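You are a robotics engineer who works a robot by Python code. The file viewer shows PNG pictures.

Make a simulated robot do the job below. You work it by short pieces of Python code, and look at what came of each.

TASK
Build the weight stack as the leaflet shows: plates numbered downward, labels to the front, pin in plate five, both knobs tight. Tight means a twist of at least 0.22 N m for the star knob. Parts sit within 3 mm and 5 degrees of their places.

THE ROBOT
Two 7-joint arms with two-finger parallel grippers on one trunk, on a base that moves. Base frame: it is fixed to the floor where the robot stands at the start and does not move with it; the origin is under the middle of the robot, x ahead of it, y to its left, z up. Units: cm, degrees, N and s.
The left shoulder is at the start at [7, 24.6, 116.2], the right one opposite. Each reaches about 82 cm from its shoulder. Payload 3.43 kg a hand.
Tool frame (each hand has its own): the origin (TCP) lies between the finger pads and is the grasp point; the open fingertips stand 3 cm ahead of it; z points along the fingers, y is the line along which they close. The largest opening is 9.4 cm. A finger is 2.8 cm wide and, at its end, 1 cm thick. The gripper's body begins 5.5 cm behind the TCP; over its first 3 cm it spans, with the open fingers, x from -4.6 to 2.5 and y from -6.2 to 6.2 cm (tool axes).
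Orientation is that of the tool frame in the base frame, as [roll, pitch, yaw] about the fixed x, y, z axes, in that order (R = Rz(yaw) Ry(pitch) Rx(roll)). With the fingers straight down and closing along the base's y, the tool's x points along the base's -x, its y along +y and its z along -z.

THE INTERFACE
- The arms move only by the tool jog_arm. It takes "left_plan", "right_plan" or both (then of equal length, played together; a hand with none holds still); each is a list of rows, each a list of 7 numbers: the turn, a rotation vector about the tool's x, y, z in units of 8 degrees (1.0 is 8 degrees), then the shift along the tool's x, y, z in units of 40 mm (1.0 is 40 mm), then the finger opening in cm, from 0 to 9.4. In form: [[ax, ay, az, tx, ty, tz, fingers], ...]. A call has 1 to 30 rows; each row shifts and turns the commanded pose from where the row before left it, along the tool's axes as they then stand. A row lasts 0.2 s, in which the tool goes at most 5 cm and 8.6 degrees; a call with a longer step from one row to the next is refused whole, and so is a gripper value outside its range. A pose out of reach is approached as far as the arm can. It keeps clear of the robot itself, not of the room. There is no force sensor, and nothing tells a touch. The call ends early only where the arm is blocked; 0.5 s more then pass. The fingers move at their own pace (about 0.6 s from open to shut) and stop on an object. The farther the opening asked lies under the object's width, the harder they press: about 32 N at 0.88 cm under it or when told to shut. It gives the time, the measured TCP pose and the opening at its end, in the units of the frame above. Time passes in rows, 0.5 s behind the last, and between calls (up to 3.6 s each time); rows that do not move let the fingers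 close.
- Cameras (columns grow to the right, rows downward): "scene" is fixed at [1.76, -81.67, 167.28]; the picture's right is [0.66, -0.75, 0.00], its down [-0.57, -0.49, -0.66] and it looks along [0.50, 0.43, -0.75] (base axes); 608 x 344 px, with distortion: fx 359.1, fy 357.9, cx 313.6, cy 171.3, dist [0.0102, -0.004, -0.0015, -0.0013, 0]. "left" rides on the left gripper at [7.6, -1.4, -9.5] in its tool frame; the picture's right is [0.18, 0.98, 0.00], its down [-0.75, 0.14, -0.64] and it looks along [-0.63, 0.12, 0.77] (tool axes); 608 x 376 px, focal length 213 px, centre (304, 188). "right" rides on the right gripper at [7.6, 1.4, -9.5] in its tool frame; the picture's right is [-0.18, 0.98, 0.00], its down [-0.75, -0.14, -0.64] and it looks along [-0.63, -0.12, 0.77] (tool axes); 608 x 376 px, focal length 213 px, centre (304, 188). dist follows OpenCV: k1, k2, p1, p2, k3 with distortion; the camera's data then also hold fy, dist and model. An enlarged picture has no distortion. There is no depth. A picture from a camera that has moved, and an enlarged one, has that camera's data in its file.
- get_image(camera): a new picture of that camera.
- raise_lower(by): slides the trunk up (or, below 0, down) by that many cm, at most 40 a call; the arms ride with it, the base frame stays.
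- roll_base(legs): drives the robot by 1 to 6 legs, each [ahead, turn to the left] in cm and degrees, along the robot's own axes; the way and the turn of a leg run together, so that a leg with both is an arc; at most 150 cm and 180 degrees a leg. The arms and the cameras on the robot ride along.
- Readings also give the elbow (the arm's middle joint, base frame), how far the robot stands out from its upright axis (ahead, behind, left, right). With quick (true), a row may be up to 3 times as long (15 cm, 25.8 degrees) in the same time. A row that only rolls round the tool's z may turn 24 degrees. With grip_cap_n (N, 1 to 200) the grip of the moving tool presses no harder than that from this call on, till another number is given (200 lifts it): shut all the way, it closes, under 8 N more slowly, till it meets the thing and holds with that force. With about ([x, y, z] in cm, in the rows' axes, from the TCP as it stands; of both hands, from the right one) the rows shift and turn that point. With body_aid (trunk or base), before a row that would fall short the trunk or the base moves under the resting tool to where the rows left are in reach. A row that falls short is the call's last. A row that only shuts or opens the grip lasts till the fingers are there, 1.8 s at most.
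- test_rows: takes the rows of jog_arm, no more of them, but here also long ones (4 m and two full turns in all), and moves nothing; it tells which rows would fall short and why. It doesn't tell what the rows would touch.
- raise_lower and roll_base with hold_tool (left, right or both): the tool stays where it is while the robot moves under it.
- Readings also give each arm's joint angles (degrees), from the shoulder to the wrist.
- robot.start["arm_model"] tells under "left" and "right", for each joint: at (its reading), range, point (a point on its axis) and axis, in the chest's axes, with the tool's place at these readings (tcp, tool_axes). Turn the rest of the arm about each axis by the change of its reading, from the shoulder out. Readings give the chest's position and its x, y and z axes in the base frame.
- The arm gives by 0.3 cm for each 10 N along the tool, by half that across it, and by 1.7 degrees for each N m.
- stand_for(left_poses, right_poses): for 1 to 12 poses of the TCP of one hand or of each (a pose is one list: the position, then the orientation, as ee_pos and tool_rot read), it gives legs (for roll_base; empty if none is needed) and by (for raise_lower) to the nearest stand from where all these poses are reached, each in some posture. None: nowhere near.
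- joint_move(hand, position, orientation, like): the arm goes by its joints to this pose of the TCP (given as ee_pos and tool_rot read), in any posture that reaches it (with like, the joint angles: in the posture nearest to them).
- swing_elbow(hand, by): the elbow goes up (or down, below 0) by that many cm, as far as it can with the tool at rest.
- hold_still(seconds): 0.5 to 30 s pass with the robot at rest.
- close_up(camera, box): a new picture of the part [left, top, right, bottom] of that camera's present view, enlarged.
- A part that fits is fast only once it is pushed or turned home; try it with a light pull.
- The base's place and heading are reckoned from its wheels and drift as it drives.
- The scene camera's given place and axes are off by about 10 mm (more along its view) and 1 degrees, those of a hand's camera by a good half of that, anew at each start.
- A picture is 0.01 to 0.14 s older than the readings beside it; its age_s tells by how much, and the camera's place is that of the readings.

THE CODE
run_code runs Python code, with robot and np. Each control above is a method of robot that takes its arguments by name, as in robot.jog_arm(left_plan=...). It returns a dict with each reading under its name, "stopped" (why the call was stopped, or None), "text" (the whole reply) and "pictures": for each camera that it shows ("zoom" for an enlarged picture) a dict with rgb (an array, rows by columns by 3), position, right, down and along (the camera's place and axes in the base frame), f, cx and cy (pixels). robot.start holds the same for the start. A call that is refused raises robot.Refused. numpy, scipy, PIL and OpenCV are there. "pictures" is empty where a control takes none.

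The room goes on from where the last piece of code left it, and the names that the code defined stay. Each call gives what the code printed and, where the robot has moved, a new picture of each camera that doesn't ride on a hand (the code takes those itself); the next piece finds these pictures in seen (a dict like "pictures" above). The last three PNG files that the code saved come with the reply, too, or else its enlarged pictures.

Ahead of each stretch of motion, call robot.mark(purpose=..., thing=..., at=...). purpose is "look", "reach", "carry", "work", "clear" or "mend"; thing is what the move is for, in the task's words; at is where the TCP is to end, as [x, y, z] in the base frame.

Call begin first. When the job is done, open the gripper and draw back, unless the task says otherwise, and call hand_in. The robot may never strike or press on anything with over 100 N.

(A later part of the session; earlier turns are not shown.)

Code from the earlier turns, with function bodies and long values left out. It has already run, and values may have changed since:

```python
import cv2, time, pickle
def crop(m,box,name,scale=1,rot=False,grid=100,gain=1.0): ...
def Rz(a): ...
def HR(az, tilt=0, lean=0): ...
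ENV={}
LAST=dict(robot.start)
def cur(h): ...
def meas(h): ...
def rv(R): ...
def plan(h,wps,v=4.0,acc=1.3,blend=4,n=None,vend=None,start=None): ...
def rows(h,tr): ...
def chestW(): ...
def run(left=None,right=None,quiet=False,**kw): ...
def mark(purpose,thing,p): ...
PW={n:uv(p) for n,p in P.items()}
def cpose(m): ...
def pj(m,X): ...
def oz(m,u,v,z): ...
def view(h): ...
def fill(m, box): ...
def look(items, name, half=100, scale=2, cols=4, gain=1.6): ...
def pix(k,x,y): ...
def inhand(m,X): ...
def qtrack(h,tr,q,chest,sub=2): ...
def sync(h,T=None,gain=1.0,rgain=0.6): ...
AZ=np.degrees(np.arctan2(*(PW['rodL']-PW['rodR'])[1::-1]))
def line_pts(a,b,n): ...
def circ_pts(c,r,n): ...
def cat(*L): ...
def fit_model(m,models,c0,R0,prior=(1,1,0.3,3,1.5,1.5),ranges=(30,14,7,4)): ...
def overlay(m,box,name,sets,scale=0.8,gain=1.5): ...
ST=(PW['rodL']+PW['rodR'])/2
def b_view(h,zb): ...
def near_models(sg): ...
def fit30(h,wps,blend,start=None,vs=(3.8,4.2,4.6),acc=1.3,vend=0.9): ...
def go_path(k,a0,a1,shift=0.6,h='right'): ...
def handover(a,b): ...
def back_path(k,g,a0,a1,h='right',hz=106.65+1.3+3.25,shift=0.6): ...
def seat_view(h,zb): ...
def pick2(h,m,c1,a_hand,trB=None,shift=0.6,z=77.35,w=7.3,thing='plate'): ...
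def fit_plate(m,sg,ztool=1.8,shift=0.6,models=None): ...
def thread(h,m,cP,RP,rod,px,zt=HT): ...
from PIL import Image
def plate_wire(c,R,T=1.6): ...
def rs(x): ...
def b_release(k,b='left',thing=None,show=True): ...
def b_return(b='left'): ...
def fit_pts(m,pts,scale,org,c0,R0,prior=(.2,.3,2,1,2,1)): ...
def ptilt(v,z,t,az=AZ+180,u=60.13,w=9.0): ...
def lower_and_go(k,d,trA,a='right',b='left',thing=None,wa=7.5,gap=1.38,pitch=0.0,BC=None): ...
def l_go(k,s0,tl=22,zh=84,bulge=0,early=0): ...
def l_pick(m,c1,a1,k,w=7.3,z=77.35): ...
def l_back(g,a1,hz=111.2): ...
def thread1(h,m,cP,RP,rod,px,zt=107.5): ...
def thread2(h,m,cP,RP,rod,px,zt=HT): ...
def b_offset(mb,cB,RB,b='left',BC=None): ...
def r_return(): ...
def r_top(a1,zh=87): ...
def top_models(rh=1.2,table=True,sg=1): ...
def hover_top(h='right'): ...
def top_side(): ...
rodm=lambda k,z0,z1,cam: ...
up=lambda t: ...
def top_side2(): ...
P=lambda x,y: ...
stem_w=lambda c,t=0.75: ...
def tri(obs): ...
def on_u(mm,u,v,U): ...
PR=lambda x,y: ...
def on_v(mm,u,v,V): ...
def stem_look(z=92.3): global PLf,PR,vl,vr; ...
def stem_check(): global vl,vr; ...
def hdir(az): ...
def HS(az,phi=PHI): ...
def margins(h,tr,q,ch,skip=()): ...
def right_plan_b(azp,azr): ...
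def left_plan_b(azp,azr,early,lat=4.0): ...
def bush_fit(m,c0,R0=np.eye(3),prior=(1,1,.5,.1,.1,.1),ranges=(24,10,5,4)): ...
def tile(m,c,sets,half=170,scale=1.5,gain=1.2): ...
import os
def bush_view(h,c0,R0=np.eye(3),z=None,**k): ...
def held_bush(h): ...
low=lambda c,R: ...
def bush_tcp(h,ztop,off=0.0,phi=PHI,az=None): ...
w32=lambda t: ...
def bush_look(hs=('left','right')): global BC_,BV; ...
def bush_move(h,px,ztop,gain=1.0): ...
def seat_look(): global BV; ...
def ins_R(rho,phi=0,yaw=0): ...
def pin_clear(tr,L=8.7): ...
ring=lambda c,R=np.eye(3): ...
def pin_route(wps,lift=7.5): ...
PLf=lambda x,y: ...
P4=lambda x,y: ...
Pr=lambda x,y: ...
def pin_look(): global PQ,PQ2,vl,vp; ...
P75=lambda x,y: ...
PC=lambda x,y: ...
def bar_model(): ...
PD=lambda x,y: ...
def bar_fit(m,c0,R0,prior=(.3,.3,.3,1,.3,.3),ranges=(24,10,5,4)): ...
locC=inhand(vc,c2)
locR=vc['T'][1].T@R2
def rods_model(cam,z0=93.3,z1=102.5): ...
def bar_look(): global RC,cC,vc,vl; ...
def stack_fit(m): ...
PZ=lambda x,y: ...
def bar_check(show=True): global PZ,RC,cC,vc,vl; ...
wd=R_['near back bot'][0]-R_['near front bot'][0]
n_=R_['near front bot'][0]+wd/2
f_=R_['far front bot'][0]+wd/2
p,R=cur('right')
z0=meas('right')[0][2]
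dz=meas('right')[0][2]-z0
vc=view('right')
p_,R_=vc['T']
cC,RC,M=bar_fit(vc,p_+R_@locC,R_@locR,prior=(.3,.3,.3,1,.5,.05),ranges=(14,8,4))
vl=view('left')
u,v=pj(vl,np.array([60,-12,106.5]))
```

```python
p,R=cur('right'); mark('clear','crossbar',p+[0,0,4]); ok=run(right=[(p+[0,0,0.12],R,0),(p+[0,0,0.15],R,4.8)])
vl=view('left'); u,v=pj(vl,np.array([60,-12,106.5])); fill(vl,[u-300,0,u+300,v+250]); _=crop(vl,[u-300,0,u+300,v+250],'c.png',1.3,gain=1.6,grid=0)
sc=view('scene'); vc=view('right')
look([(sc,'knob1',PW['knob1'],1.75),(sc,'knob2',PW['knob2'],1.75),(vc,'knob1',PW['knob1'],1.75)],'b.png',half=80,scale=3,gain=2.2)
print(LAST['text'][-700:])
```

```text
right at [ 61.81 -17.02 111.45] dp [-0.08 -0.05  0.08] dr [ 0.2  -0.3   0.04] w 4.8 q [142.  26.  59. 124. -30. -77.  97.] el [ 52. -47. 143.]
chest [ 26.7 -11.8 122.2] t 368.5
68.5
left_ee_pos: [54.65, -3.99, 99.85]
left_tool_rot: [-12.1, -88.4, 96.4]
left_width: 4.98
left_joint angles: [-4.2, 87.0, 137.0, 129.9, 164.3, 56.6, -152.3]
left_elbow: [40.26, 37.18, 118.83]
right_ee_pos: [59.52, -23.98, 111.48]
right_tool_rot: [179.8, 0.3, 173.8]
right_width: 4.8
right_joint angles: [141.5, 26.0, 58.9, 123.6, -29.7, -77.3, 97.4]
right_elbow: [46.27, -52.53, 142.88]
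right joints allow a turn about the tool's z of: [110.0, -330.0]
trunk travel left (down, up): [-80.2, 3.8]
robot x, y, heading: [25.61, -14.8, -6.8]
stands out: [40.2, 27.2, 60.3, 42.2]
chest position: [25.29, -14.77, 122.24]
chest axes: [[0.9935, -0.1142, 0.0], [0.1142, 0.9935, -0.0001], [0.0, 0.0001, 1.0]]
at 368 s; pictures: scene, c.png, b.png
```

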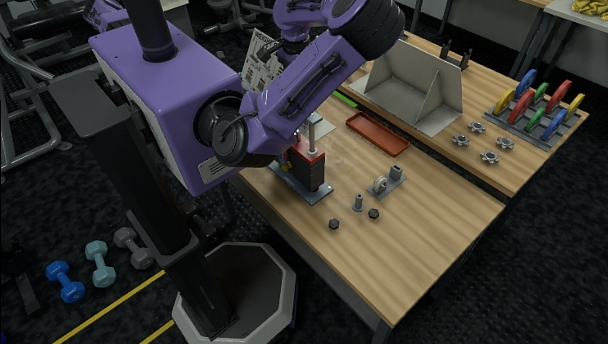

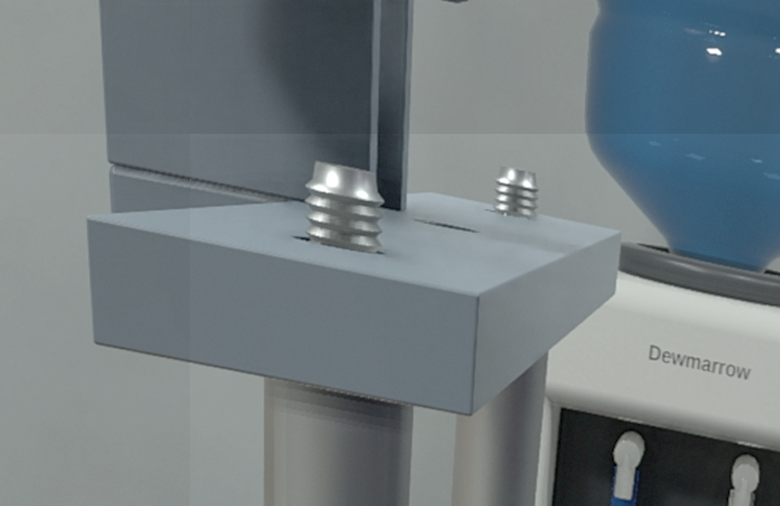

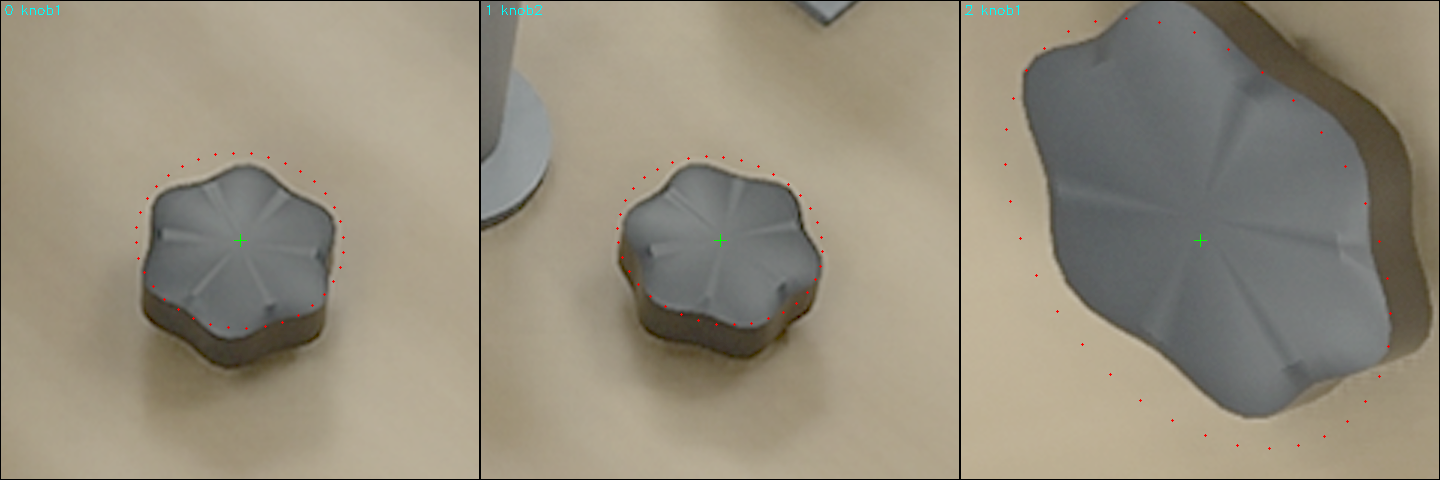

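```python
def star(n=72,ro=1.8,ri=1.53,z=0,rng_=(0,360)):
    t=np.radians(np.linspace(*rng_,n,endpoint=False)); r=(ro+ri)/2+(ro-ri)/2*np.cos(6*t); dr=-(ro-ri)*3*np.sin(6*t)
    T=np.c_[dr*np.cos(t)-r*np.sin(t),dr*np.sin(t)+r*np.cos(t),0*t]; return np.c_[r*np.cos(t),r*np.sin(t),z+0*t],T/np.linalg.norm(T,axis=1)[:,None]
def lobes(k,pts,z):
    X=np.array([oz(*pix(k,*p_),z) for p_ in pts]); c=X.mean(0); a=np.degrees(np.arctan2(X[:,1]-c[1],X[:,0]-c[0])); th=np.degrees(np.angle(np.exp(6j*np.radians(a)).sum()))/6
    print(c,np.linalg.norm((X-c)[:,:2],axis=1).round(2),'lobe angle',round(th%60,1)); return c,th%60
K1=lobes(0,[(246,166),(331,216),(321,304),(232,336),(147,286),(158,199)],75.9); K2=lobes(1,[(693,167),(787,183),(819,262),(752,326),(658,309),(626,228)],75.9)
lobes(2,[(1026,66),(1165,0),(1345,140),(1383,360),(1252,416),(1068,290)],75.9)
ENV['bar']=(np.array([[60.1+a,-17.15+b,105.6] for a in (-1.4,1.4) for b in np.linspace(-9.6,9.6,13)]+[[62.55+a,-17.15+b,z_] for a in (-1.2,1.2) for b in (-1.2,1.2) for z_ in (107.5,110)]),0.4)
p,R=cur('right'); ch=chestW(); qr=np.array(LAST['right_joint angles'],float)
def knob_go(K,azk,a0,p):
    c=np.r_[K[0][:2],82.0]; aa=np.linspace(a0,azk,6)
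    return plan('right',[(np.r_[p[:2],115.5],HR(a0),5),(np.array([67,-28,114]),HR(aa[1]),5),(np.array([67,-36,102]),HR(aa[2]),5),(np.r_[max(c[0],64),c[1],89],HR(aa[4]),5),(c,HR(azk),5)],v=4.2,vend=0.7,blend=3)
def knob_back(g,azk,azt,rod,hz=111.2):
    aa=np.linspace(azk,azt,7); S=PW[rod]; u1=max(g[0],65)
    return plan('right',[(g+[0,0,3.5],HR(azk)),(np.r_[u1,g[1],89],HR(aa[1])),(np.r_[67,(g[1]-30)/2,103],HR(aa[3])),(np.r_[65,(S[1]-30)/2,114.5],HR(aa[5])),(np.r_[S[0]+0.6,S[1]-0.6,hz+2.2],HR(azt)),(np.r_[S[:2],hz],)],start=(g,HR(azk),3.1),v=4.2,vend=0.6,blend=2.5)
for K,rod in ((K1,'rodR'),(K2,'rodL')):
  for azk in (K[1]+240,K[1]+300):
    t1=knob_go(K,azk,AZ+90,p); g=np.r_[K[0][:2],77.6]; t1+=plan('right',[(g,)],start=t1[-1],v=2); q=margins('right',t1,qr,ch,skip=('knobs',))
    for azt in (420,):
        t2=knob_back(g,azk,azt,rod); q2=margins('right',t2,q,ch,skip=('knobs',))
        st_=[(np.r_[PW[rod][:2],109.8],HR(a),3.1) for a in np.arange(azt,azt-301,-20)]; Q,em=qtrack('right',st_,q2,ch); print(rod,round(azk),len(t1),len(t2),'stroke',Q[1].round(),Q[-1].round())
```

```text
[ 55.393 -39.739  75.9  ] [1.71 1.72 1.7  1.69 1.72 1.69] lobe angle 41.4
[ 67.244 -45.18   75.9  ] [1.68 1.81 1.66 1.69 1.8  1.66] lobe angle 3.3
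[ 55.352 -39.466  75.9  ] [1.73 1.72 1.68 1.74 1.69 1.74] lobe angle 40.0
right rows 24 err 0.00 lim 11 q [  89.   68.   37.  126. -114.  -58.  -12.] el [ 46. -63. 120.] [(0.65, 'bar', 'fing', 0), (3.33, 'tube', 'fing', 15), (4.07, 'rodL', 'fing', 0), (4.31, 'rodR', 'fing', 0)]
   margins [26. 49. 87. 11. 50. 70. 75.] err 0.01
right rows 25 err 0.00 lim 10 q [ 123.   51.   75.  134.  -37. -101. -129.] el [ 52. -57. 133.] [(1.88, 'rodR', 'fing', 24), (2.2, 'bar', 'fing', 24), (3.1, 'tube', 'fing', 3), (3.17, 'bar', 'body', 10)]
   margins [42. 74. 71. 10. 50. 59. 43.] err 0.01
rodR 281 24 25 stroke [ 120.   51.   74.  135.  -40. -100. -129.] [170.  16.  30. 135. -12. -55. 122.]
right rows 31 err 0.00 lim 11 q [  84.   70.   43.  126. -113.  -61.  -73.] el [ 45. -63. 119.] [(0.65, 'bar', 'fing', 0), (3.73, 'bar', 'body', 11), (4.05, 'tube', 'fing', 21), (4.08, 'rodL', 'fing', 0)]
   margins [26. 49. 86. 11. 51. 67. 75.] err 0.01
right rows 18 err 0.00 lim 10 q [ 123.   51.   75.  134.  -37. -101. -129.] el [ 51. -57. 133.] [(1.88, 'rodR', 'fing', 17), (2.2, 'bar', 'fing', 17), (4.11, 'tube', 'fing', 3), (4.77, 'bar', 'body', 8)]
   margins [44. 72. 71. 10. 51. 58. 42.] err 0.01
rodR 341 31 18 stroke [ 121.   51.   74.  135.  -40. -100. -129.] [170.  16.  30. 135. -12. -55. 122.]
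right rows 21 err 0.01 lim 17 q [ 93.  60.  40. 104. -89. -52.  -1.] el [ 50. -61. 121.] [(0.65, 'bar', 'fing', 0), (1.89, 'tube', 'fing', 17), (3.05, 'tube', 'body', 20), (3.39, 'pulley', 'body', 20)]
   margins [26. 49. 87. 17. 75. 71. 75.] err 0.01
right rows 29 err 0.00 lim 16 q [ 116.   19.   83.  116.  -38.  -97. -117.] el [ 59. -43. 134.] [(0.43, 'bar', 'fing', 23), (1.89, 'rodL', 'fing', 28), (1.96, 'tube', 'fing', 0), (3.35, 'rodR', 'fing', 17)]
   margins [45. 42. 63. 16. 75. 63. 55.] err 0.01
rodL 243 21 29 stroke [ 114.   19.   82.  116.  -40.  -96. -117.] [170. -13.  44. 116.  18. -55. 118.]
right rows 26 err 0.01 lim 17 q [ 89.  63.  47. 104. -90. -55. -61.] el [ 49. -61. 120.] [(0.65, 'bar', 'fing', 0), (2.66, 'tube', 'fing', 21), (2.73, 'pulley', 'fing', 23), (3.11, 'tube', 'body', 25)]
   margins [26. 49. 86. 17. 74. 69. 75.] err 0.01
right rows 22 err 0.00 lim 16 q [ 117.   19.   81.  116.  -37.  -96. -118.] el [ 59. -43. 135.] [(0.3, 'bar', 'fing', 14), (1.89, 'rodL', 'fing', 21), (2.63, 'tube', 'fing', 1), (2.93, 'rodR', 'fing', 12)]
   margins [47. 42. 65. 16. 74. 63. 54.] err 0.01
rodL 303 26 22 stroke [ 116.   19.   81.  116.  -40.  -94. -118.] [170. -13.  44. 116.  18. -55. 118.]
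at 368 s; pictures: none, as the robot has not moved
```

```python
K1=(K1[0],40.7); azk=340.7; t1=knob_go(K1,azk,AZ+90,p); g=np.r_[K1[0][:2],77.6]
mark('reach','star knob',g); ok=run(right=t1)
def knob_fit(m,c0,th0,prior=(.6,.6,.3,4,.05,.05),ranges=(24,12,6,4),R0=None):
    u,v=pj(m,c0); fill(m,[u-170,v-190,u+170,v+170]); R0=Rz(th0) if R0 is None else R0
    d=(c0-cpose(m)[0])@R0; a=np.degrees(np.arctan2(d[1],d[0])); md=star(60,1.72,1.48,0,(a-95,a+95))
    c,R=fit_model(m,[md],c0,R0,prior=prior,ranges=ranges); th=np.degrees(np.arctan2(R[1,0],R[0,0])); full=star(90,1.72,1.48)[0]@R.T+c
    Image.fromarray(tile(m,c,[(full,(255,0,0)),(full-[0,0,1.0],(0,255,0))],200,2,2.2)).save('b.png'); print('knob',c,'lobe',round(th%60,1),'in hand',inhand(m,c)); return c,th,R
vk=view('right'); ck,thk,_=knob_fit(vk,np.r_[K1[0][:2],75.9],K1[1])
```

```text
right at [ 55.46 -39.91  81.97] dp [ 0.07 -0.18 -0.03] dr [ 0.22 -0.29 -0.35] w 4.98 q [  93.   77.   41.  134. -107.  -68.  -75.] el [ 42. -64. 120.]
chest [ 26.8 -11.9 121.9] t 374.1
fit n=60 med=0.44 in=1.00 x [ 0.021 -0.138  0.009 -0.861  0.    -0.   ]
knob [ 55.499 -39.831  75.909] lobe 39.8 in hand [-0.041 -0.126  6.064]
at 374 s; pictures: scene, b.png
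```

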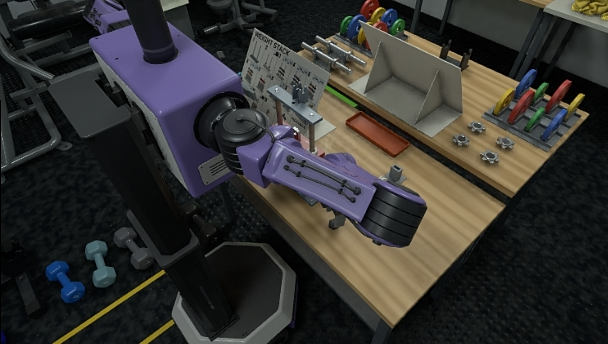

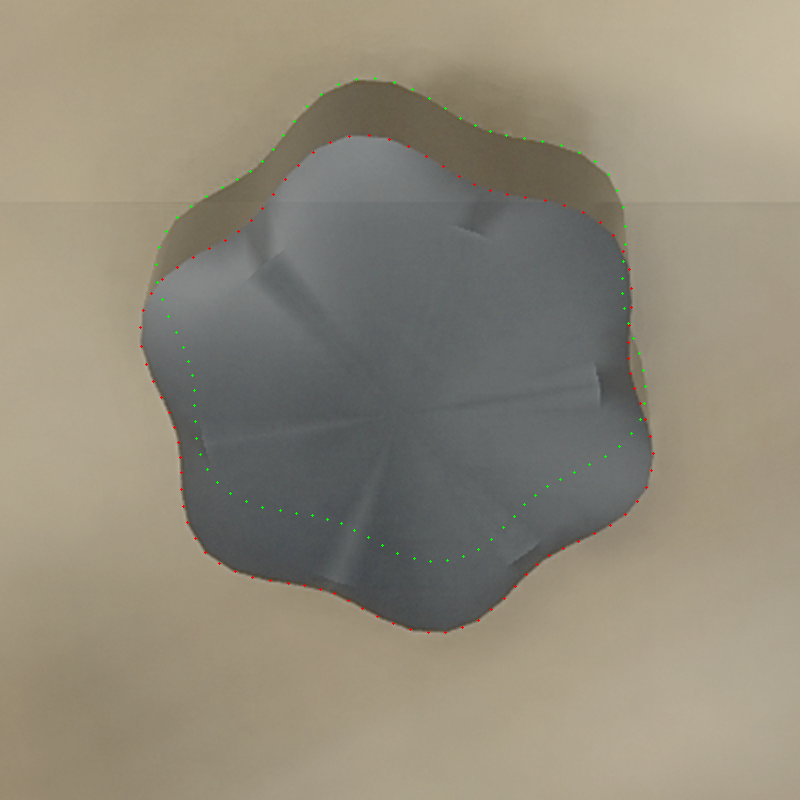

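```python
sync('right',vk['T'],1,1); azk=300+thk%60; Rk=HR(azk); g=ck+[0,0,1.72]
mark('reach','star knob',g); ok=run(right=plan('right',[(g+[0,0,2],Rk,4.6),(g,Rk,4.4)],v=1.6,acc=0.7,vend=0.4,blend=0.8))
vk=view('right'); ck,thk,_=knob_fit(vk,ck,thk,prior=(.4,.4,.1,3,.05,.05))
```

```text
right at [ 55.38 -39.62  77.69] dp [-0.12  0.21  0.06] dr [0.08 0.5  0.12] w 4.41 q [  84.   69.   43.  126. -112.  -61.  -72.] el [ 45. -63. 119.]
chest [ 26.8 -11.9 122.3] t 375.8
fit n=60 med=0.25 in=1.00 x [ 0.024  0.05  -0.091  0.071  0.001 -0.001]
knob [ 55.485 -39.777  75.818] lobe 39.9 in hand [0.192 0.077 1.854]
at 376 s; pictures: scene, b.png
```

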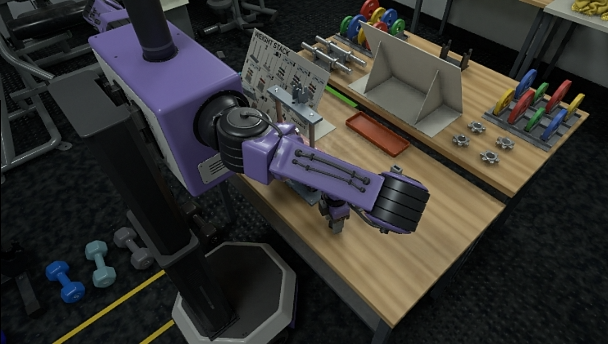

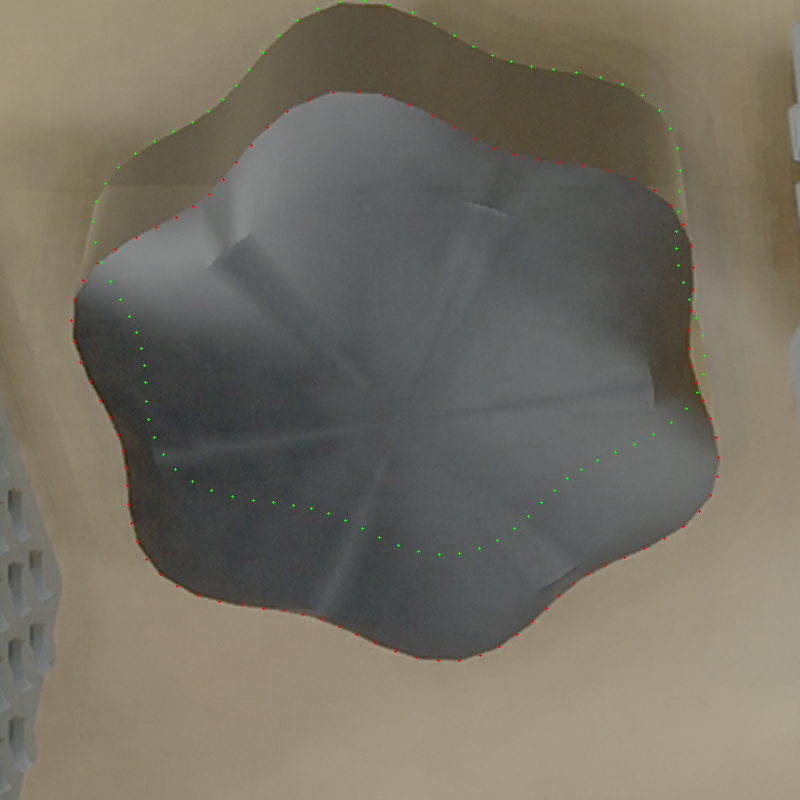

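```python
p,R=cur('right'); pn=p+R@[0.17,0.05,0.08]
ok=run(right=[(pn,R,3.7),(pn,R,0)])
vk=view('right'); ck,thk,Rkn=knob_fit(vk,ck,thk,prior=(.4,.4,.1,3,.05,.05)); LK=inhand(vk,ck); LKR=vk['T'][1].T@Rkn; HK=ck[2]-74.05
def knob_back(g,azk,azt,rod,hz):
    aa=np.linspace(azk,azt,7); S=PW[rod]; u1=max(g[0],65); Rt=HR(azt); e=np.r_[S[:2],hz]-Rt@(LK*[1,1,0])
    mid=(np.r_[65,-29,114.8],HR(aa[5])) if rod=='rodR' else (np.r_[66,-22,117.5],HR(aa[5]))
    W=[(g+[0,0,3.5],HR(azk)),(np.r_[u1,g[1],89],HR(aa[1])),(np.r_[67.5,(g[1]-32)/2,104],HR(aa[3])),mid]+([(np.r_[61.5,-12.5,116],Rt)] if rod=='rodL' else [])+[(e+[0.3,-0.3,2.0],Rt),(e,)]
    return plan('right',W,start=(g,HR(azk),0),v=4.2,vend=0.5,blend=2.5)
AZT=440; hz=106.65+0.5+1.85+LK[2]; print(hz)
tr=knob_back(pn,azk,AZT,'rodR',hz); q=margins('right',[(a,b,3.1) for a,b,_ in tr],LAST['right_joint angles'],chestW(),skip=('knobs',))
if 2.85<LAST['right_width']<3.2:
    mark('carry','star knob',tr[-1][0]-[0,0,1]); ok=run(right=tr)
    def knob_look(rod):
        global vk,vl,PZ
        vk=view('right'); p,R=vk['T']; c,th,Rn=knob_fit(vk,p+R@LK,0,prior=(.2,.2,.1,3,.05,.05),R0=R@LKR,ranges=(14,8,4)); print('knob-stud',c-PW[rod])
        vl=view('left'); u,v=pj(vl,PW[rod]); h_=130 if rod=='rodR' else 220; x0=int(u-h_); fill(vl,[x0,0,x0+2*h_,v+h_*.6]); s=900/(2*h_); crop(vl,[x0,0,x0+2*h_,v+h_*.6],'c.png',s,gain=1.8,grid=0); PZ=lambda x,y:(x0+x/s,y/s)
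        sc=view('scene'); look([(sc,rod,PW[rod],0)],'s.png',half=90,scale=4,gain=2)
        crop(vk,[1100,300,2500,1500],'b.png',0.7,gain=1.6,grid=0); return c
    ck=knob_look('rodR')
```

```text
right at [ 55.52 -39.62  77.58] dp [-0.12  0.32  0.03] dr [0.05 0.73 0.02] w 3.23 q [  84.   69.   44.  126. -112.  -61.  -72.] el [ 46. -63. 119.]
chest [ 26.7 -11.9 122.3] t 376.8
fit n=55 med=0.71 in=0.84 x [ 0.344 -0.618  0.709 -0.091 -0.001 -0.001]
knob [ 56.146 -40.03   76.526] lobe 39.8 in hand [0.777 0.145 1.034]
110.03378859028487
right rows 21 err 0.00 lim 8 q [ 119.   53.   76.  136.  -39. -102. -148.] el [ 51. -58. 131.] [(0.93, 'rodR', 'fing', 20), (1.03, 'bar', 'fing', 20), (4.0, 'tube', 'fing', 3), (5.96, 'bar', 'body', 8)]
   margins [45. 72. 70.  8. 52. 56. 24.] err 0.01
at 377 s; pictures: scene, b.png
```

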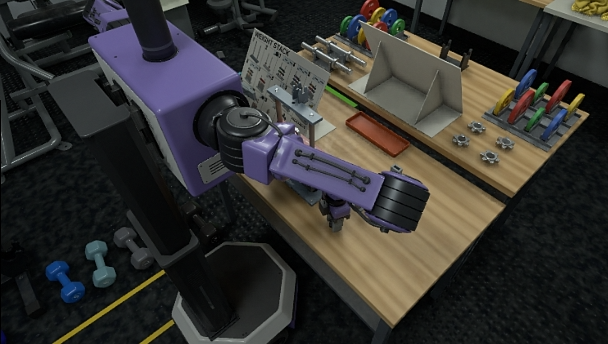

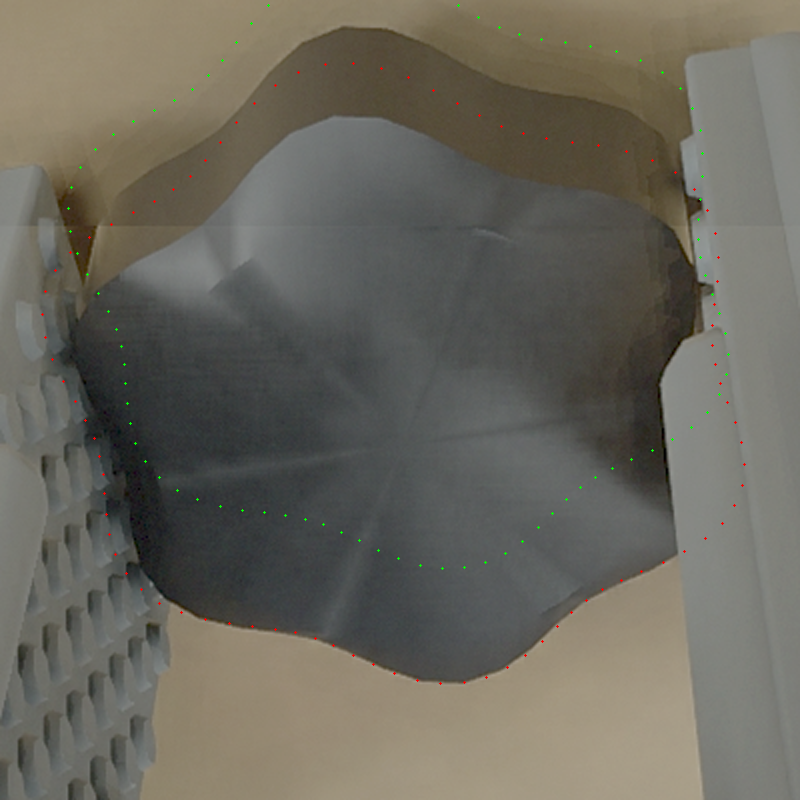

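```python
def knob_fit(m,c0,th0,prior=(.4,.4,.1,3,.05,.05),ranges=(20,10,5,4),R0=None,span=58):
    u,v=pj(m,c0); fill(m,[u-190,v-220,u+190,v+190]); R0=Rz(th0) if R0 is None else R0
    d=-m['T'][1][:,0]@R0; a=np.degrees(np.arctan2(d[1],d[0])); md=cat(star(30,1.72,1.48,0,(a-span,a+span)),star(30,1.72,1.48,-1.0,(a+180-span,a+180+span)))
    c,R=fit_model(m,[md],c0,R0,prior=prior,ranges=ranges); th=np.degrees(np.arctan2(R[1,0],R[0,0])); full=star(90,1.72,1.48)[0]@R.T+c
    Image.fromarray(tile(m,c,[(full,(255,0,0)),(full-R[:,2],(0,255,0))],220,1.6,2.2)).save('k.png'); print('knob',c,'lobe',round(th%60,1),'in hand',inhand(m,c)); return c,th,R
ck,thk,Rkn=knob_fit(vk,np.array([55.5,-39.7,75.82]),39.9); LK=inhand(vk,ck); LKR=vk['T'][1].T@Rkn
def knob_look(rod):
    global vk,vl,PZ
    vk=view('right'); p,R=vk['T']; c,th,Rn=knob_fit(vk,p+R@LK,0,prior=(.2,.2,.1,3,.05,.05),R0=R@LKR,ranges=(12,8,4)); print('knob-stud',c-PW[rod])
    vl=view('left'); u,v=pj(vl,PW[rod]); h_=130 if rod=='rodR' else 220; x0=int(u-h_); fill(vl,[x0,0,x0+2*h_,v+h_*.6]); s=900/(2*h_); crop(vl,[x0,0,x0+2*h_,v+h_*.6],'c.png',s,gain=1.8,grid=0); PZ=lambda x,y:(x0+x/s,y/s)
    os.remove('k.png'); sc=view('scene'); look([(sc,rod,PW[rod],0)],'s.png',half=90,scale=4,gain=2)
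    fill(vk,[1300,500,2300,1400]); crop(vk,[1100,300,2500,1500],'b.png',0.8,gain=1.6,grid=0); return c
hz=106.65+0.5+1.85+LK[2]; print(hz)
if abs(LK[0])<0.3 and 1.5<LK[2]<2.1:
    tr=knob_back(pn,azk,AZT,'rodR',hz); q=margins('right',[(a,b,3.1) for a,b,_ in tr],LAST['right_joint angles'],chestW(),skip=('knobs',))
    mark('carry','star knob',tr[-1][0]-[0,0,1]); ok=run(right=tr); ck=knob_look('rodR')
```

```text
fit n=59 med=0.45 in=1.00 x [ 0.074 -0.057 -0.098  0.058  0.    -0.001]
knob [ 55.593 -39.697  75.722] lobe 40.0 in hand [0.15  0.018 1.843]
110.8428120680265
right rows 21 err 0.00 lim 9 q [ 120.   51.   76.  135.  -38. -102. -148.] el [ 52. -57. 132.] [(1.59, 'rodR', 'fing', 20), (1.84, 'bar', 'fing', 20), (4.0, 'tube', 'fing', 3), (5.96, 'bar', 'body', 8)]
   margins [45. 72. 70.  9. 52. 55. 24.] err 0.01
right at [ 60.11 -24.83 110.78] dp [ 0.02 -0.03 -0.06] dr [0.21 0.06 0.05] w 3.23 q [ 121.   51.   76.  135.  -38. -102. -148.] el [ 52. -57. 132.]
chest [ 26.8 -11.9 122.3] t 381.5
fit n=60 med=0.06 in=0.98 x [ 0.002  0.002 -0.006 -0.001 -0.     0.   ]
knob [ 60.23  -24.703 108.97 ] lobe 20.1 in hand [0.149 0.016 1.849]
knob-stud [ 0.097 -0.05   2.313]
at 381 s; pictures: scene, c.png, s.png, b.png
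```

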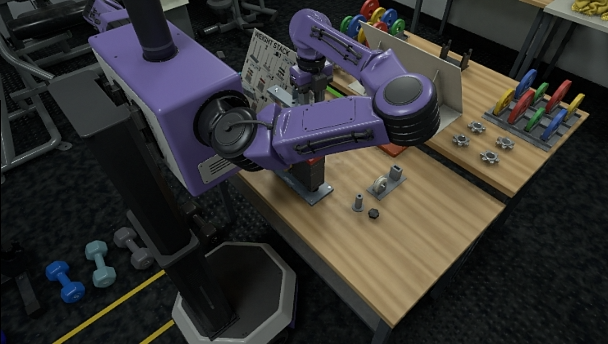

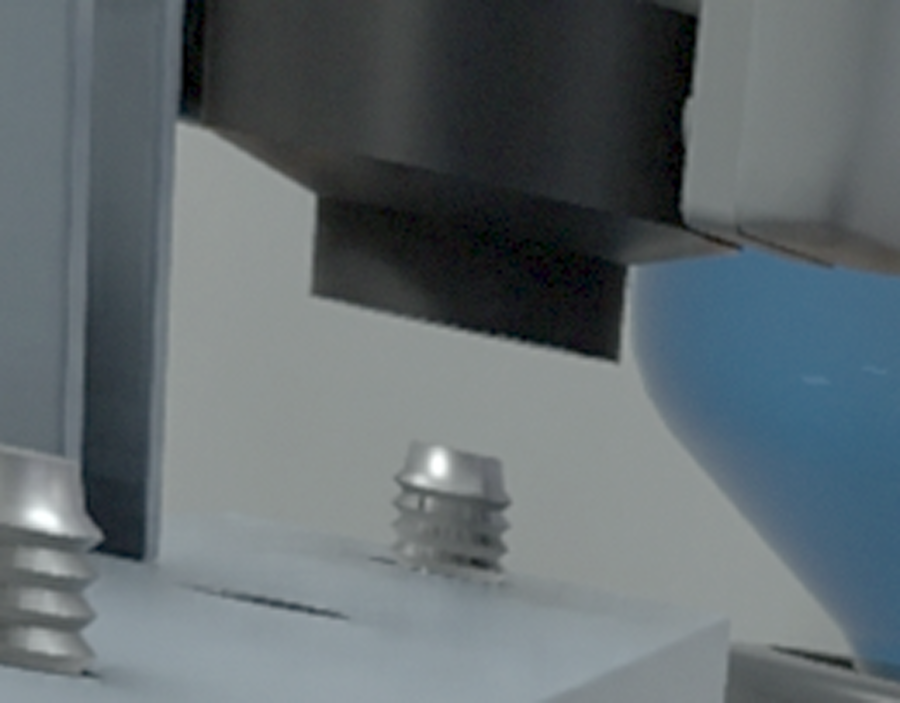

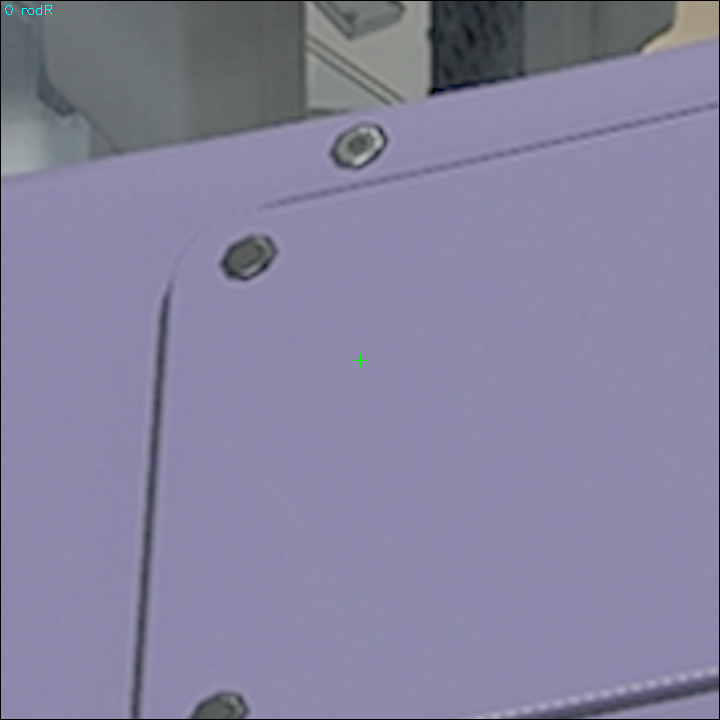

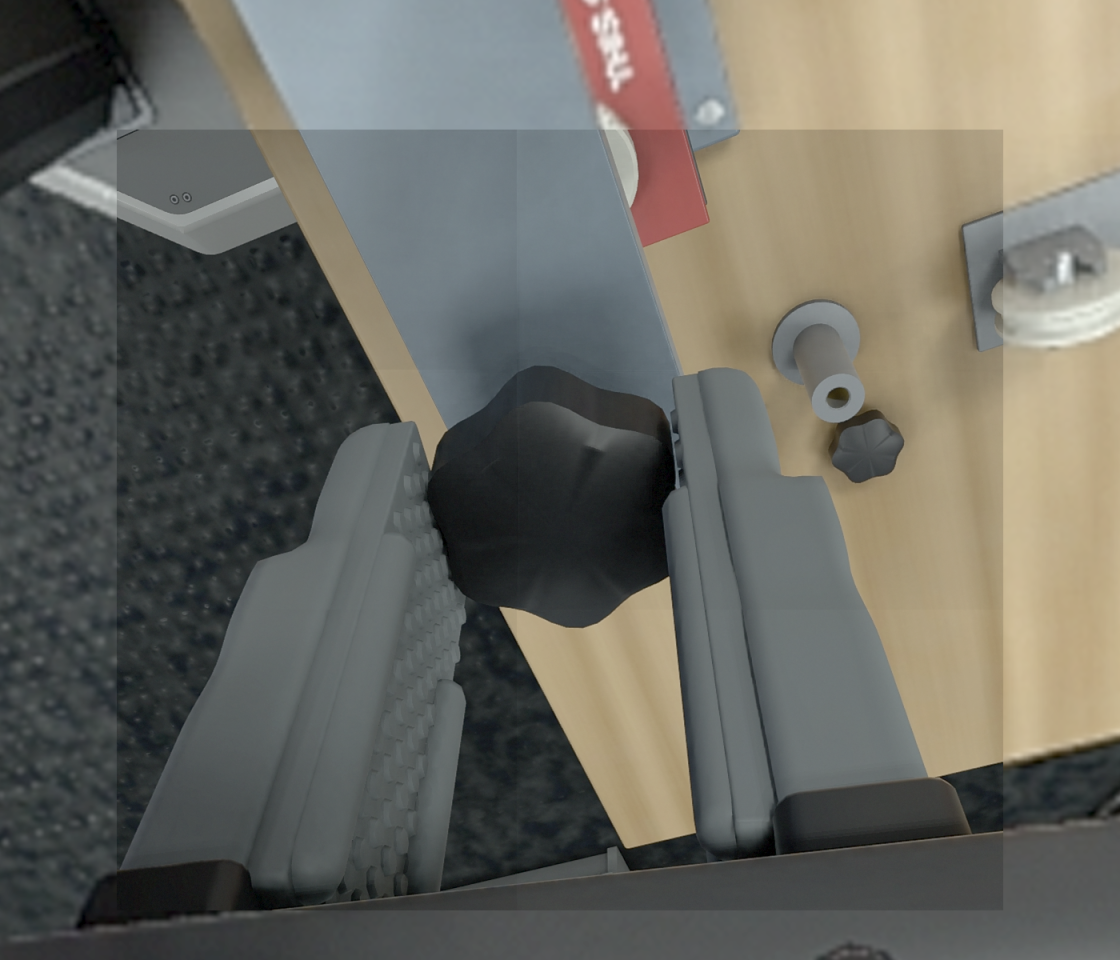

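```python
for nm,xy in [('hubL',(312,293)),('hubR',(620,360)),('stud top',(457,449))]: print(nm,on_v(vl,*PZ(*xy),-24.68))
# studs relative to the bar, from the picture taken after letting go of it
p_,R_=vc['T']; cC,RC,M=bar_fit(vc,p_+R_@locC,R_@locR,prior=(.3,.3,.3,1,.5,.05),ranges=(20,10,5))
SO={}
for k,s_ in (('rodL',7.5),('rodR',-7.5)):
    c0=cC+RC@[s_,0,0.67]; c,_=fit_model(vc,[circ_pts((0,0,0),0.3,24)],c0,np.eye(3),prior=(.2,.2,.01,.1,.1,.1),ranges=(10,6)); SO[k]=(c-cC)@RC; print(k,SO[k])
def hole_stud(m,rod):
    c0=np.r_[ST[:2],105.99]; u,v=pj(m,c0); print('px',u,v); fill(m,[u-90,max(v-90,0),u+90,v+90])
    md=cat(circ_pts((0,0,0),0.475,30),line_pts((SO[rod][0]*0.1,1.79,0),(SO[rod][0]*0.7,1.79,0),10),line_pts((SO[rod][0]*0.3,-1.79,0),(SO[rod][0]*0.7,-1.79,0),8))
    c,R=fit_model(m,[md],c0,Rz(AZ),prior=(.4,.4,.05,.3,.1,.1),ranges=(24,12,6,4)); overlay(m,[1200,0,2300,700],'b.png',[(md[0]@R.T+c,(255,0,0))],1.0); return c+R@SO[rod]
st_=hole_stud(vk,'rodR'); print('stud in this view',st_,'move',st_-ck)
```

```text
hubL [ 61.092 -24.68  107.219]
hubR [ 59.11  -24.68  107.224]
stud top [ 60.101 -24.68  106.594]
fit n=78 med=0.79 in=0.78 x [ 0.071 -0.129  0.029 -0.022 -0.088  0.001]
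fit n=24 med=1.57 in=0.62 x [-0.042 -0.07   0.     0.    -0.002  0.002]
rodL [7.43  0.043 0.671]
fit n=24 med=0.65 in=1.00 x [-0.077 -0.078  0.    -0.    -0.002 -0.003]
rodR [-7.578  0.078  0.671]
px 1479.2545467761204 61.18564229680851
fit n=39 med=0.72 in=0.79 x [ 0.043 -0.125  0.045  0.819  0.005  0.001]
stud in this view [ 60.294 -24.687 106.706] move [ 0.064  0.016 -2.264]
at 381 s; pictures: b.png
```

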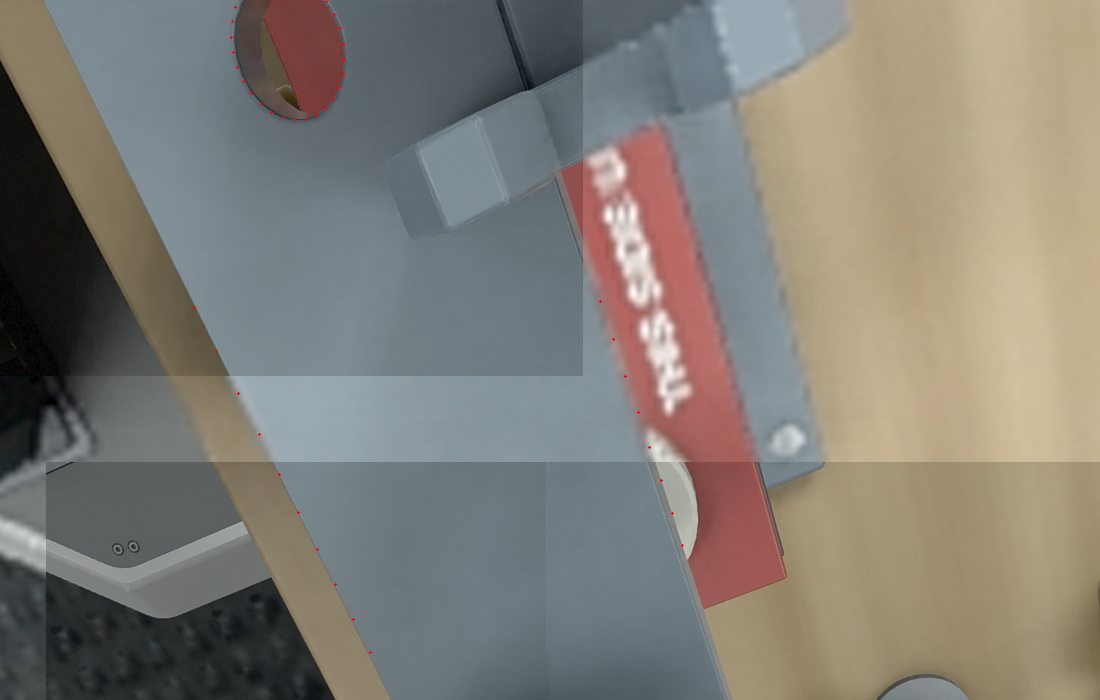

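```python
p,R=cur('right'); ok=run(right=plan('right',[(p+[0.01,0.01,-0.92],)],v=0.35,acc=0.2))
def side_look(rod,name='c.png',w=900):
    global vl,PZ
    vl=view('left'); u,v=pj(vl,PW[rod]); h_=130 if rod=='rodR' else 220; x0=int(u-h_); y0=int(max(v-h_*0.7,0)); fill(vl,[x0,y0,x0+2*h_,v+h_*.6]); s=w/(2*h_); im=crop(vl,[x0,y0,x0+2*h_,v+h_*.6],name,s,gain=2.2,grid=0); PZ=lambda x,y:(x0+x/s,y0+y/s)
    for z in np.arange(106.0,106.81,0.2):
        q=(pj(vl,np.r_[PW[rod][0]-1.0,PW[rod][1],z])-[x0,y0])*s; cv2.line(im,(int(q[0]),int(q[1])),(int(q[0])+14,int(q[1])+3),(255,255,0),1); cv2.putText(im,'%.1f'%(z-106),(int(q[0])+16,int(q[1])+7),0,0.4,(255,255,0),1)
    Image.fromarray(im).save(name); return im
_=side_look('rodR')
```

```text
right at [ 60.07 -24.85 110.25] dp [-0.03 -0.06  0.33] dr [ 0.2  -0.03  0.05] w 3.23 q [ 120.   51.   76.  135.  -39. -100. -148.] el [ 52. -57. 132.]
chest [ 26.7 -11.9 122.3] t 382.5
at 382 s; pictures: scene, c.png
```

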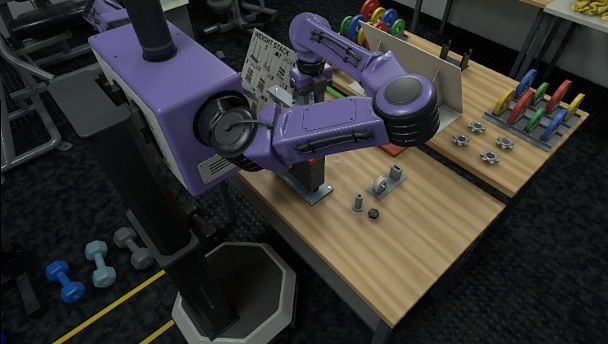

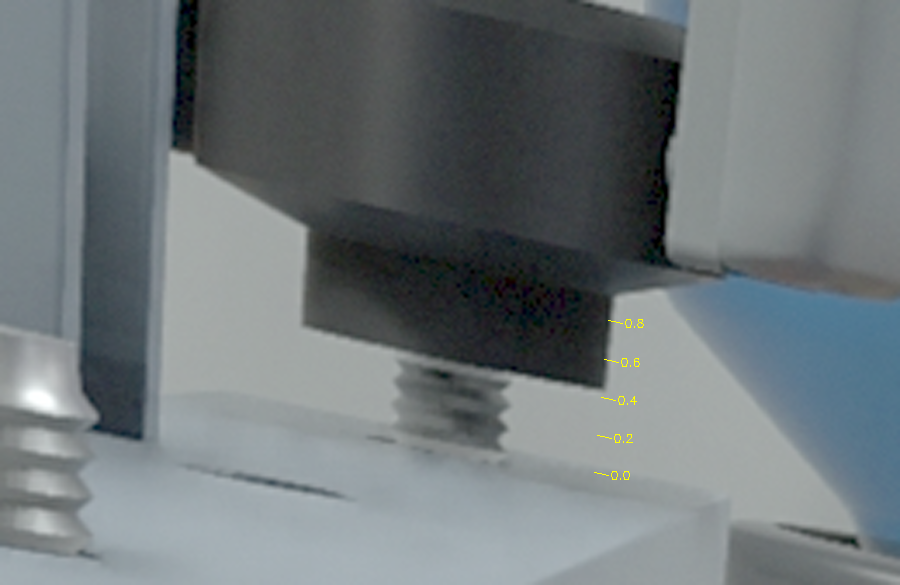

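```python
def stroke(deg,loc=None,pitch=0.125,step=20,w=0,first=10):
    p,R=cur('right'); loc=np.zeros(3) if loc is None else loc*[1,1,0]; c=p+R@loc; sg=np.sign(deg); tot=abs(deg); a=[]; x=0
    n=max(int(np.ceil((tot-2*first)/step)),0); A_=np.r_[first,first+(tot-2*first)*np.arange(1,n+1)/max(n,1),tot] if tot>2*first else np.array([tot/2,tot])
    return [(c-(R@Rz(sg*x))@loc+[0,0,-pitch*sg*x/360],R@Rz(sg*x),w) for x in A_]
tr=stroke(300,LK); print(np.round(rows('right',tr)[3],3))
mark('work','star knob',tr[-1][0]); q0=np.array(LAST['right_joint angles'])
try: ok=run(right=tr)
except robot.Refused as e: print('refused',e)
print(np.array(LAST['right_joint angles'])-q0); _=side_look('rodR')
```

```text
[ 0.     0.     2.5    0.004 -0.013  0.002  0.   ]
right at [ 60.09 -24.78 110.12] dp [-0.16 -0.02  0.3 ] dr [-0.08  0.06  0.35] w 3.23 q [159.  31.  39. 135. -27. -67. 121.] el [ 45. -50. 146.]
chest [ 26.7 -11.8 122.2] t 386.2
[ 39.4 -20.5 -36.3  -0.6  12.6  33.5 269.3]
at 386 s; pictures: scene, c.png
```

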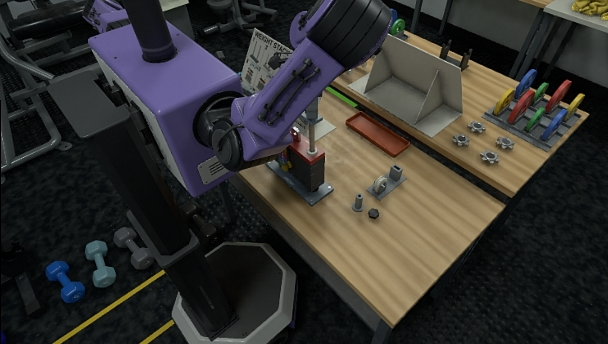

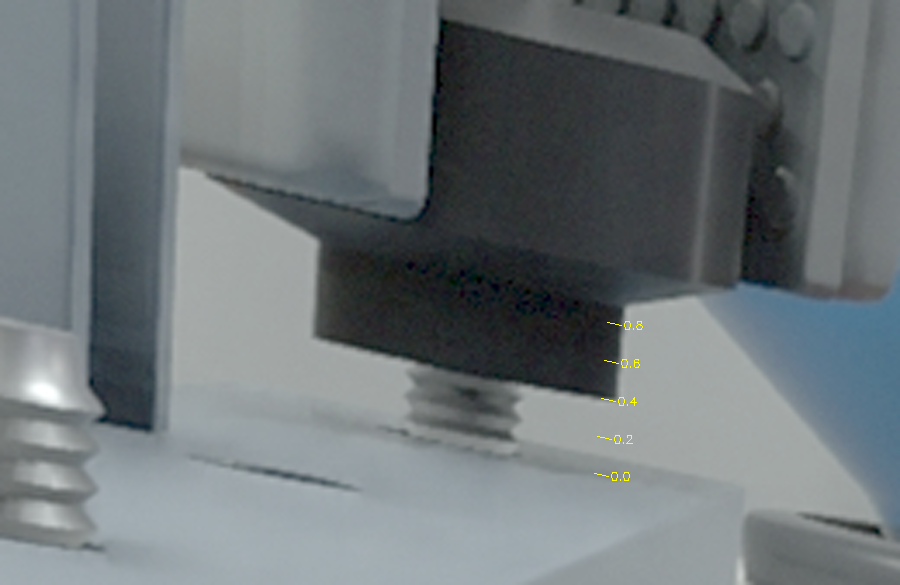

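```python
def regrip(deg,loc,zc=None,cap=None):
    p,R=cur('right'); c=p+R@(loc*[1,1,0]); n=int(np.ceil(deg/23.5))
    if zc is not None: c[2]=zc
    tr=[(p,R,4.4)]+[(p+(c-p)*min(1,(k+1)/3),R@Rz(-deg*(k+1)/n),4.4) for k in range(n)]; tr+=[(c,tr[-1][1],4.4),(c,tr[-1][1],0)]
    return run(right=tr,**({'grip_cap_n':cap} if cap else {}))
def knob_now(z=None):
    global vk,LK,LKR
    vk=view('right'); p,R=vk['T']; c,th,Rn=knob_fit(vk,p+R@(LK*[0,0,1]),0,prior=(.3,.3,.15,6,.05,.05),R0=R@LKR,ranges=(22,12,6,4)); d=rv((R@LKR).T@Rn)[2]; LK=inhand(vk,c); LKR=R.T@Rn; print('   turned in fingers %.1f'%d); return d
ims=[]
for k in range(2):
    ok=regrip(300,LK,zc=cur('right')[0][2]+(0.15 if k==0 else 0))
    if not ok or not 3.0<LAST['right_width']<3.5: break
    knob_now()
    if np.abs(LK[:2]).max()>0.45: break
    ok=run(right=stroke(300,LK)); ims.append(side_look('rodR',w=700))
    if not ok or abs(rv(meas('right')[1]@cur('right')[1].T)[2])>1.0: break
Image.fromarray(np.hstack(ims)).save('c.png')
```

```text
right at [ 60.01 -24.57 110.02] dp [-0.14  0.08  0.05] dr [0.15 0.28 0.25] w 3.23 q [  99.   52.   95.  135.  -38. -116. -138.] el [ 54. -58. 126.]
chest [ 26.8 -12.  122.3] t 390.4
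fit n=60 med=0.41 in=0.98 x [-0.019 -0.008  0.031 -0.338  0.     0.   ]
knob [ 60.118 -24.559 108.207] lobe 20.0 in hand [-0.003  0.02   1.812]
   turned in fingers -0.3
right at [ 59.96 -24.66 109.96] dp [-0.19  0.    0.1 ] dr [ 0.14  0.01 -0.25] w 3.23 q [158.  32.  40. 135. -28. -67. 123.] el [ 46. -50. 145.]
chest [ 26.5 -11.9 122.3] t 394.5
right at [ 60.13 -24.55 109.84] dp [-0.03  0.1  -0.02] dr [-0.05  0.31  0.15] w 3.23 q [  99.   51.   96.  134.  -38. -117. -137.] el [ 54. -58. 125.]
chest [ 26.7 -11.9 121.8] t 398.6
fit n=58 med=0.47 in=1.00 x [-0.04   0.03   0.093 -0.688 -0.     0.   ]
knob [ 60.233 -24.576 108.103] lobe 19.0 in hand [-0.047  0.019  1.719]
   turned in fingers -0.7
right at [ 59.92 -24.51 109.74] dp [-0.21  0.18 -0.02] dr [ 0.21  0.09 -0.15] w 3.23 q [158.  33.  41. 135. -28. -69. 124.] el [ 45. -51. 144.]
chest [ 26.7 -11.9 121.8] t 402.4
at 402 s; pictures: scene, k.png, c.png
```

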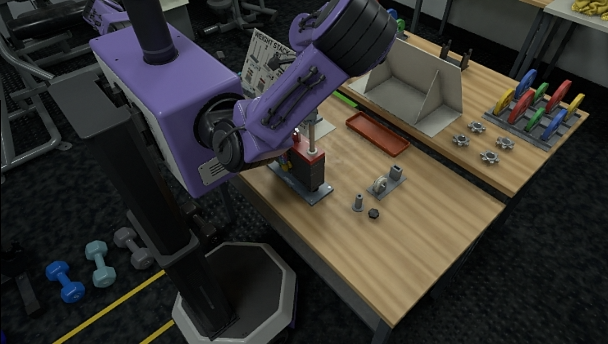

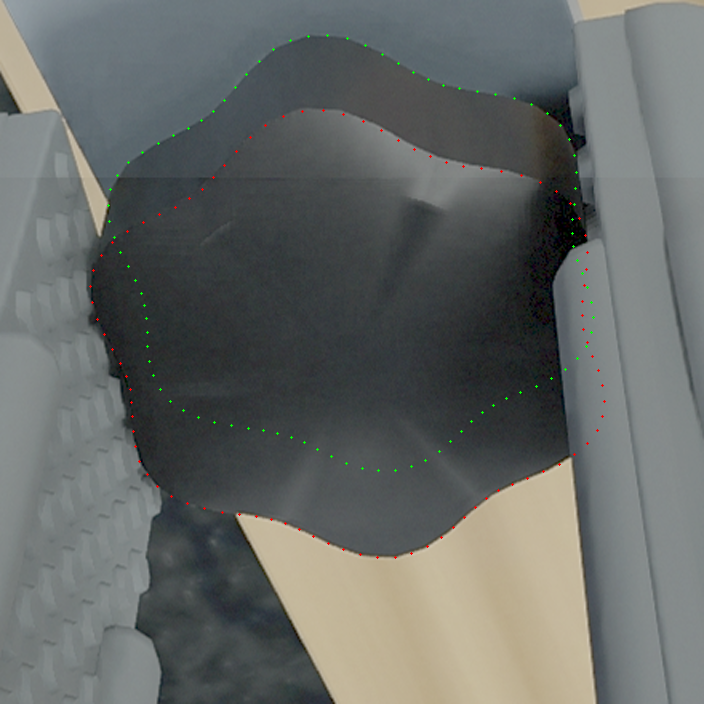

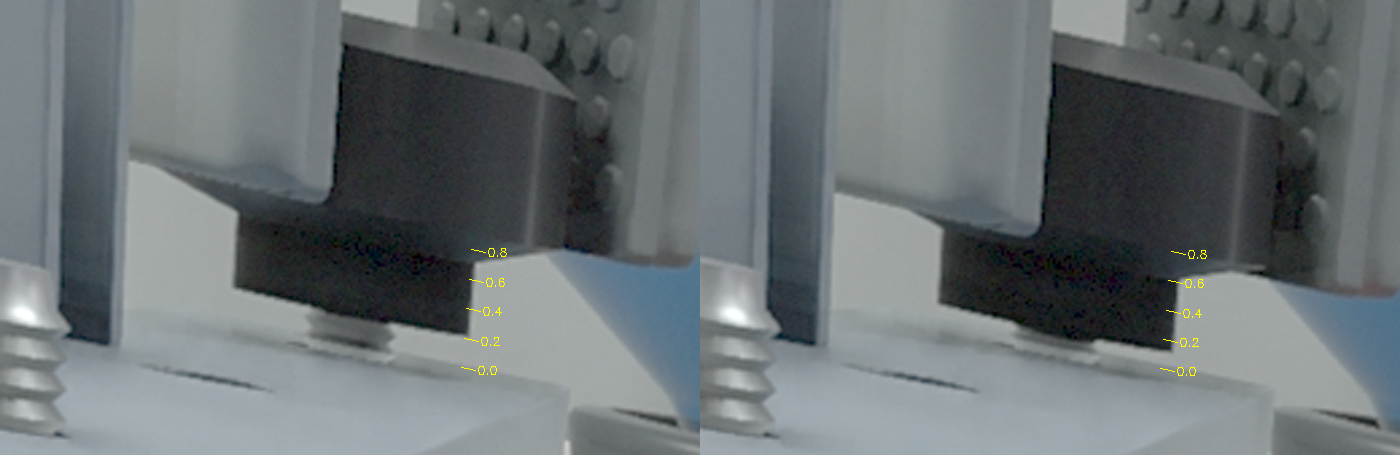

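```python
ok=regrip(300,LK); knob_now()
if ok and np.abs(LK[:2]).max()<0.45:
    ok=run(right=stroke(300,LK)); knob_now(); _=side_look('rodR',w=1100); os.remove('k.png')
```

```text
right at [ 60.05 -24.58 109.66] dp [-0.13  0.12 -0.1 ] dr [0.35 0.24 0.35] w 3.23 q [  97.   52.   98.  135.  -38. -118. -136.] el [ 54. -58. 124.]
chest [ 26.8 -12.  121.7] t 407.0
fit n=60 med=0.35 in=1.00 x [ 0.004 -0.047  0.031 -1.199  0.001  0.   ]
knob [ 60.13  -24.46  107.969] lobe 18.1 in hand [0.042 0.022 1.689]
   turned in fingers -1.2
right at [ 60.06 -24.51 109.66] dp [-0.16  0.2   0.  ] dr [ 0.13  0.15 -0.05] w 3.23 q [157.  33.  42. 135. -29. -70. 124.] el [ 46. -51. 144.]
chest [ 26.7 -12.  121.7] t 410.8
fit n=59 med=0.41 in=0.97 x [ 0.005 -0.053  0.008 -0.149  0.     0.   ]
knob [ 60.036 -24.475 107.944] lobe 17.5 in hand [0.048 0.024 1.68 ]
   turned in fingers -0.1
at 411 s; pictures: scene, c.png
```

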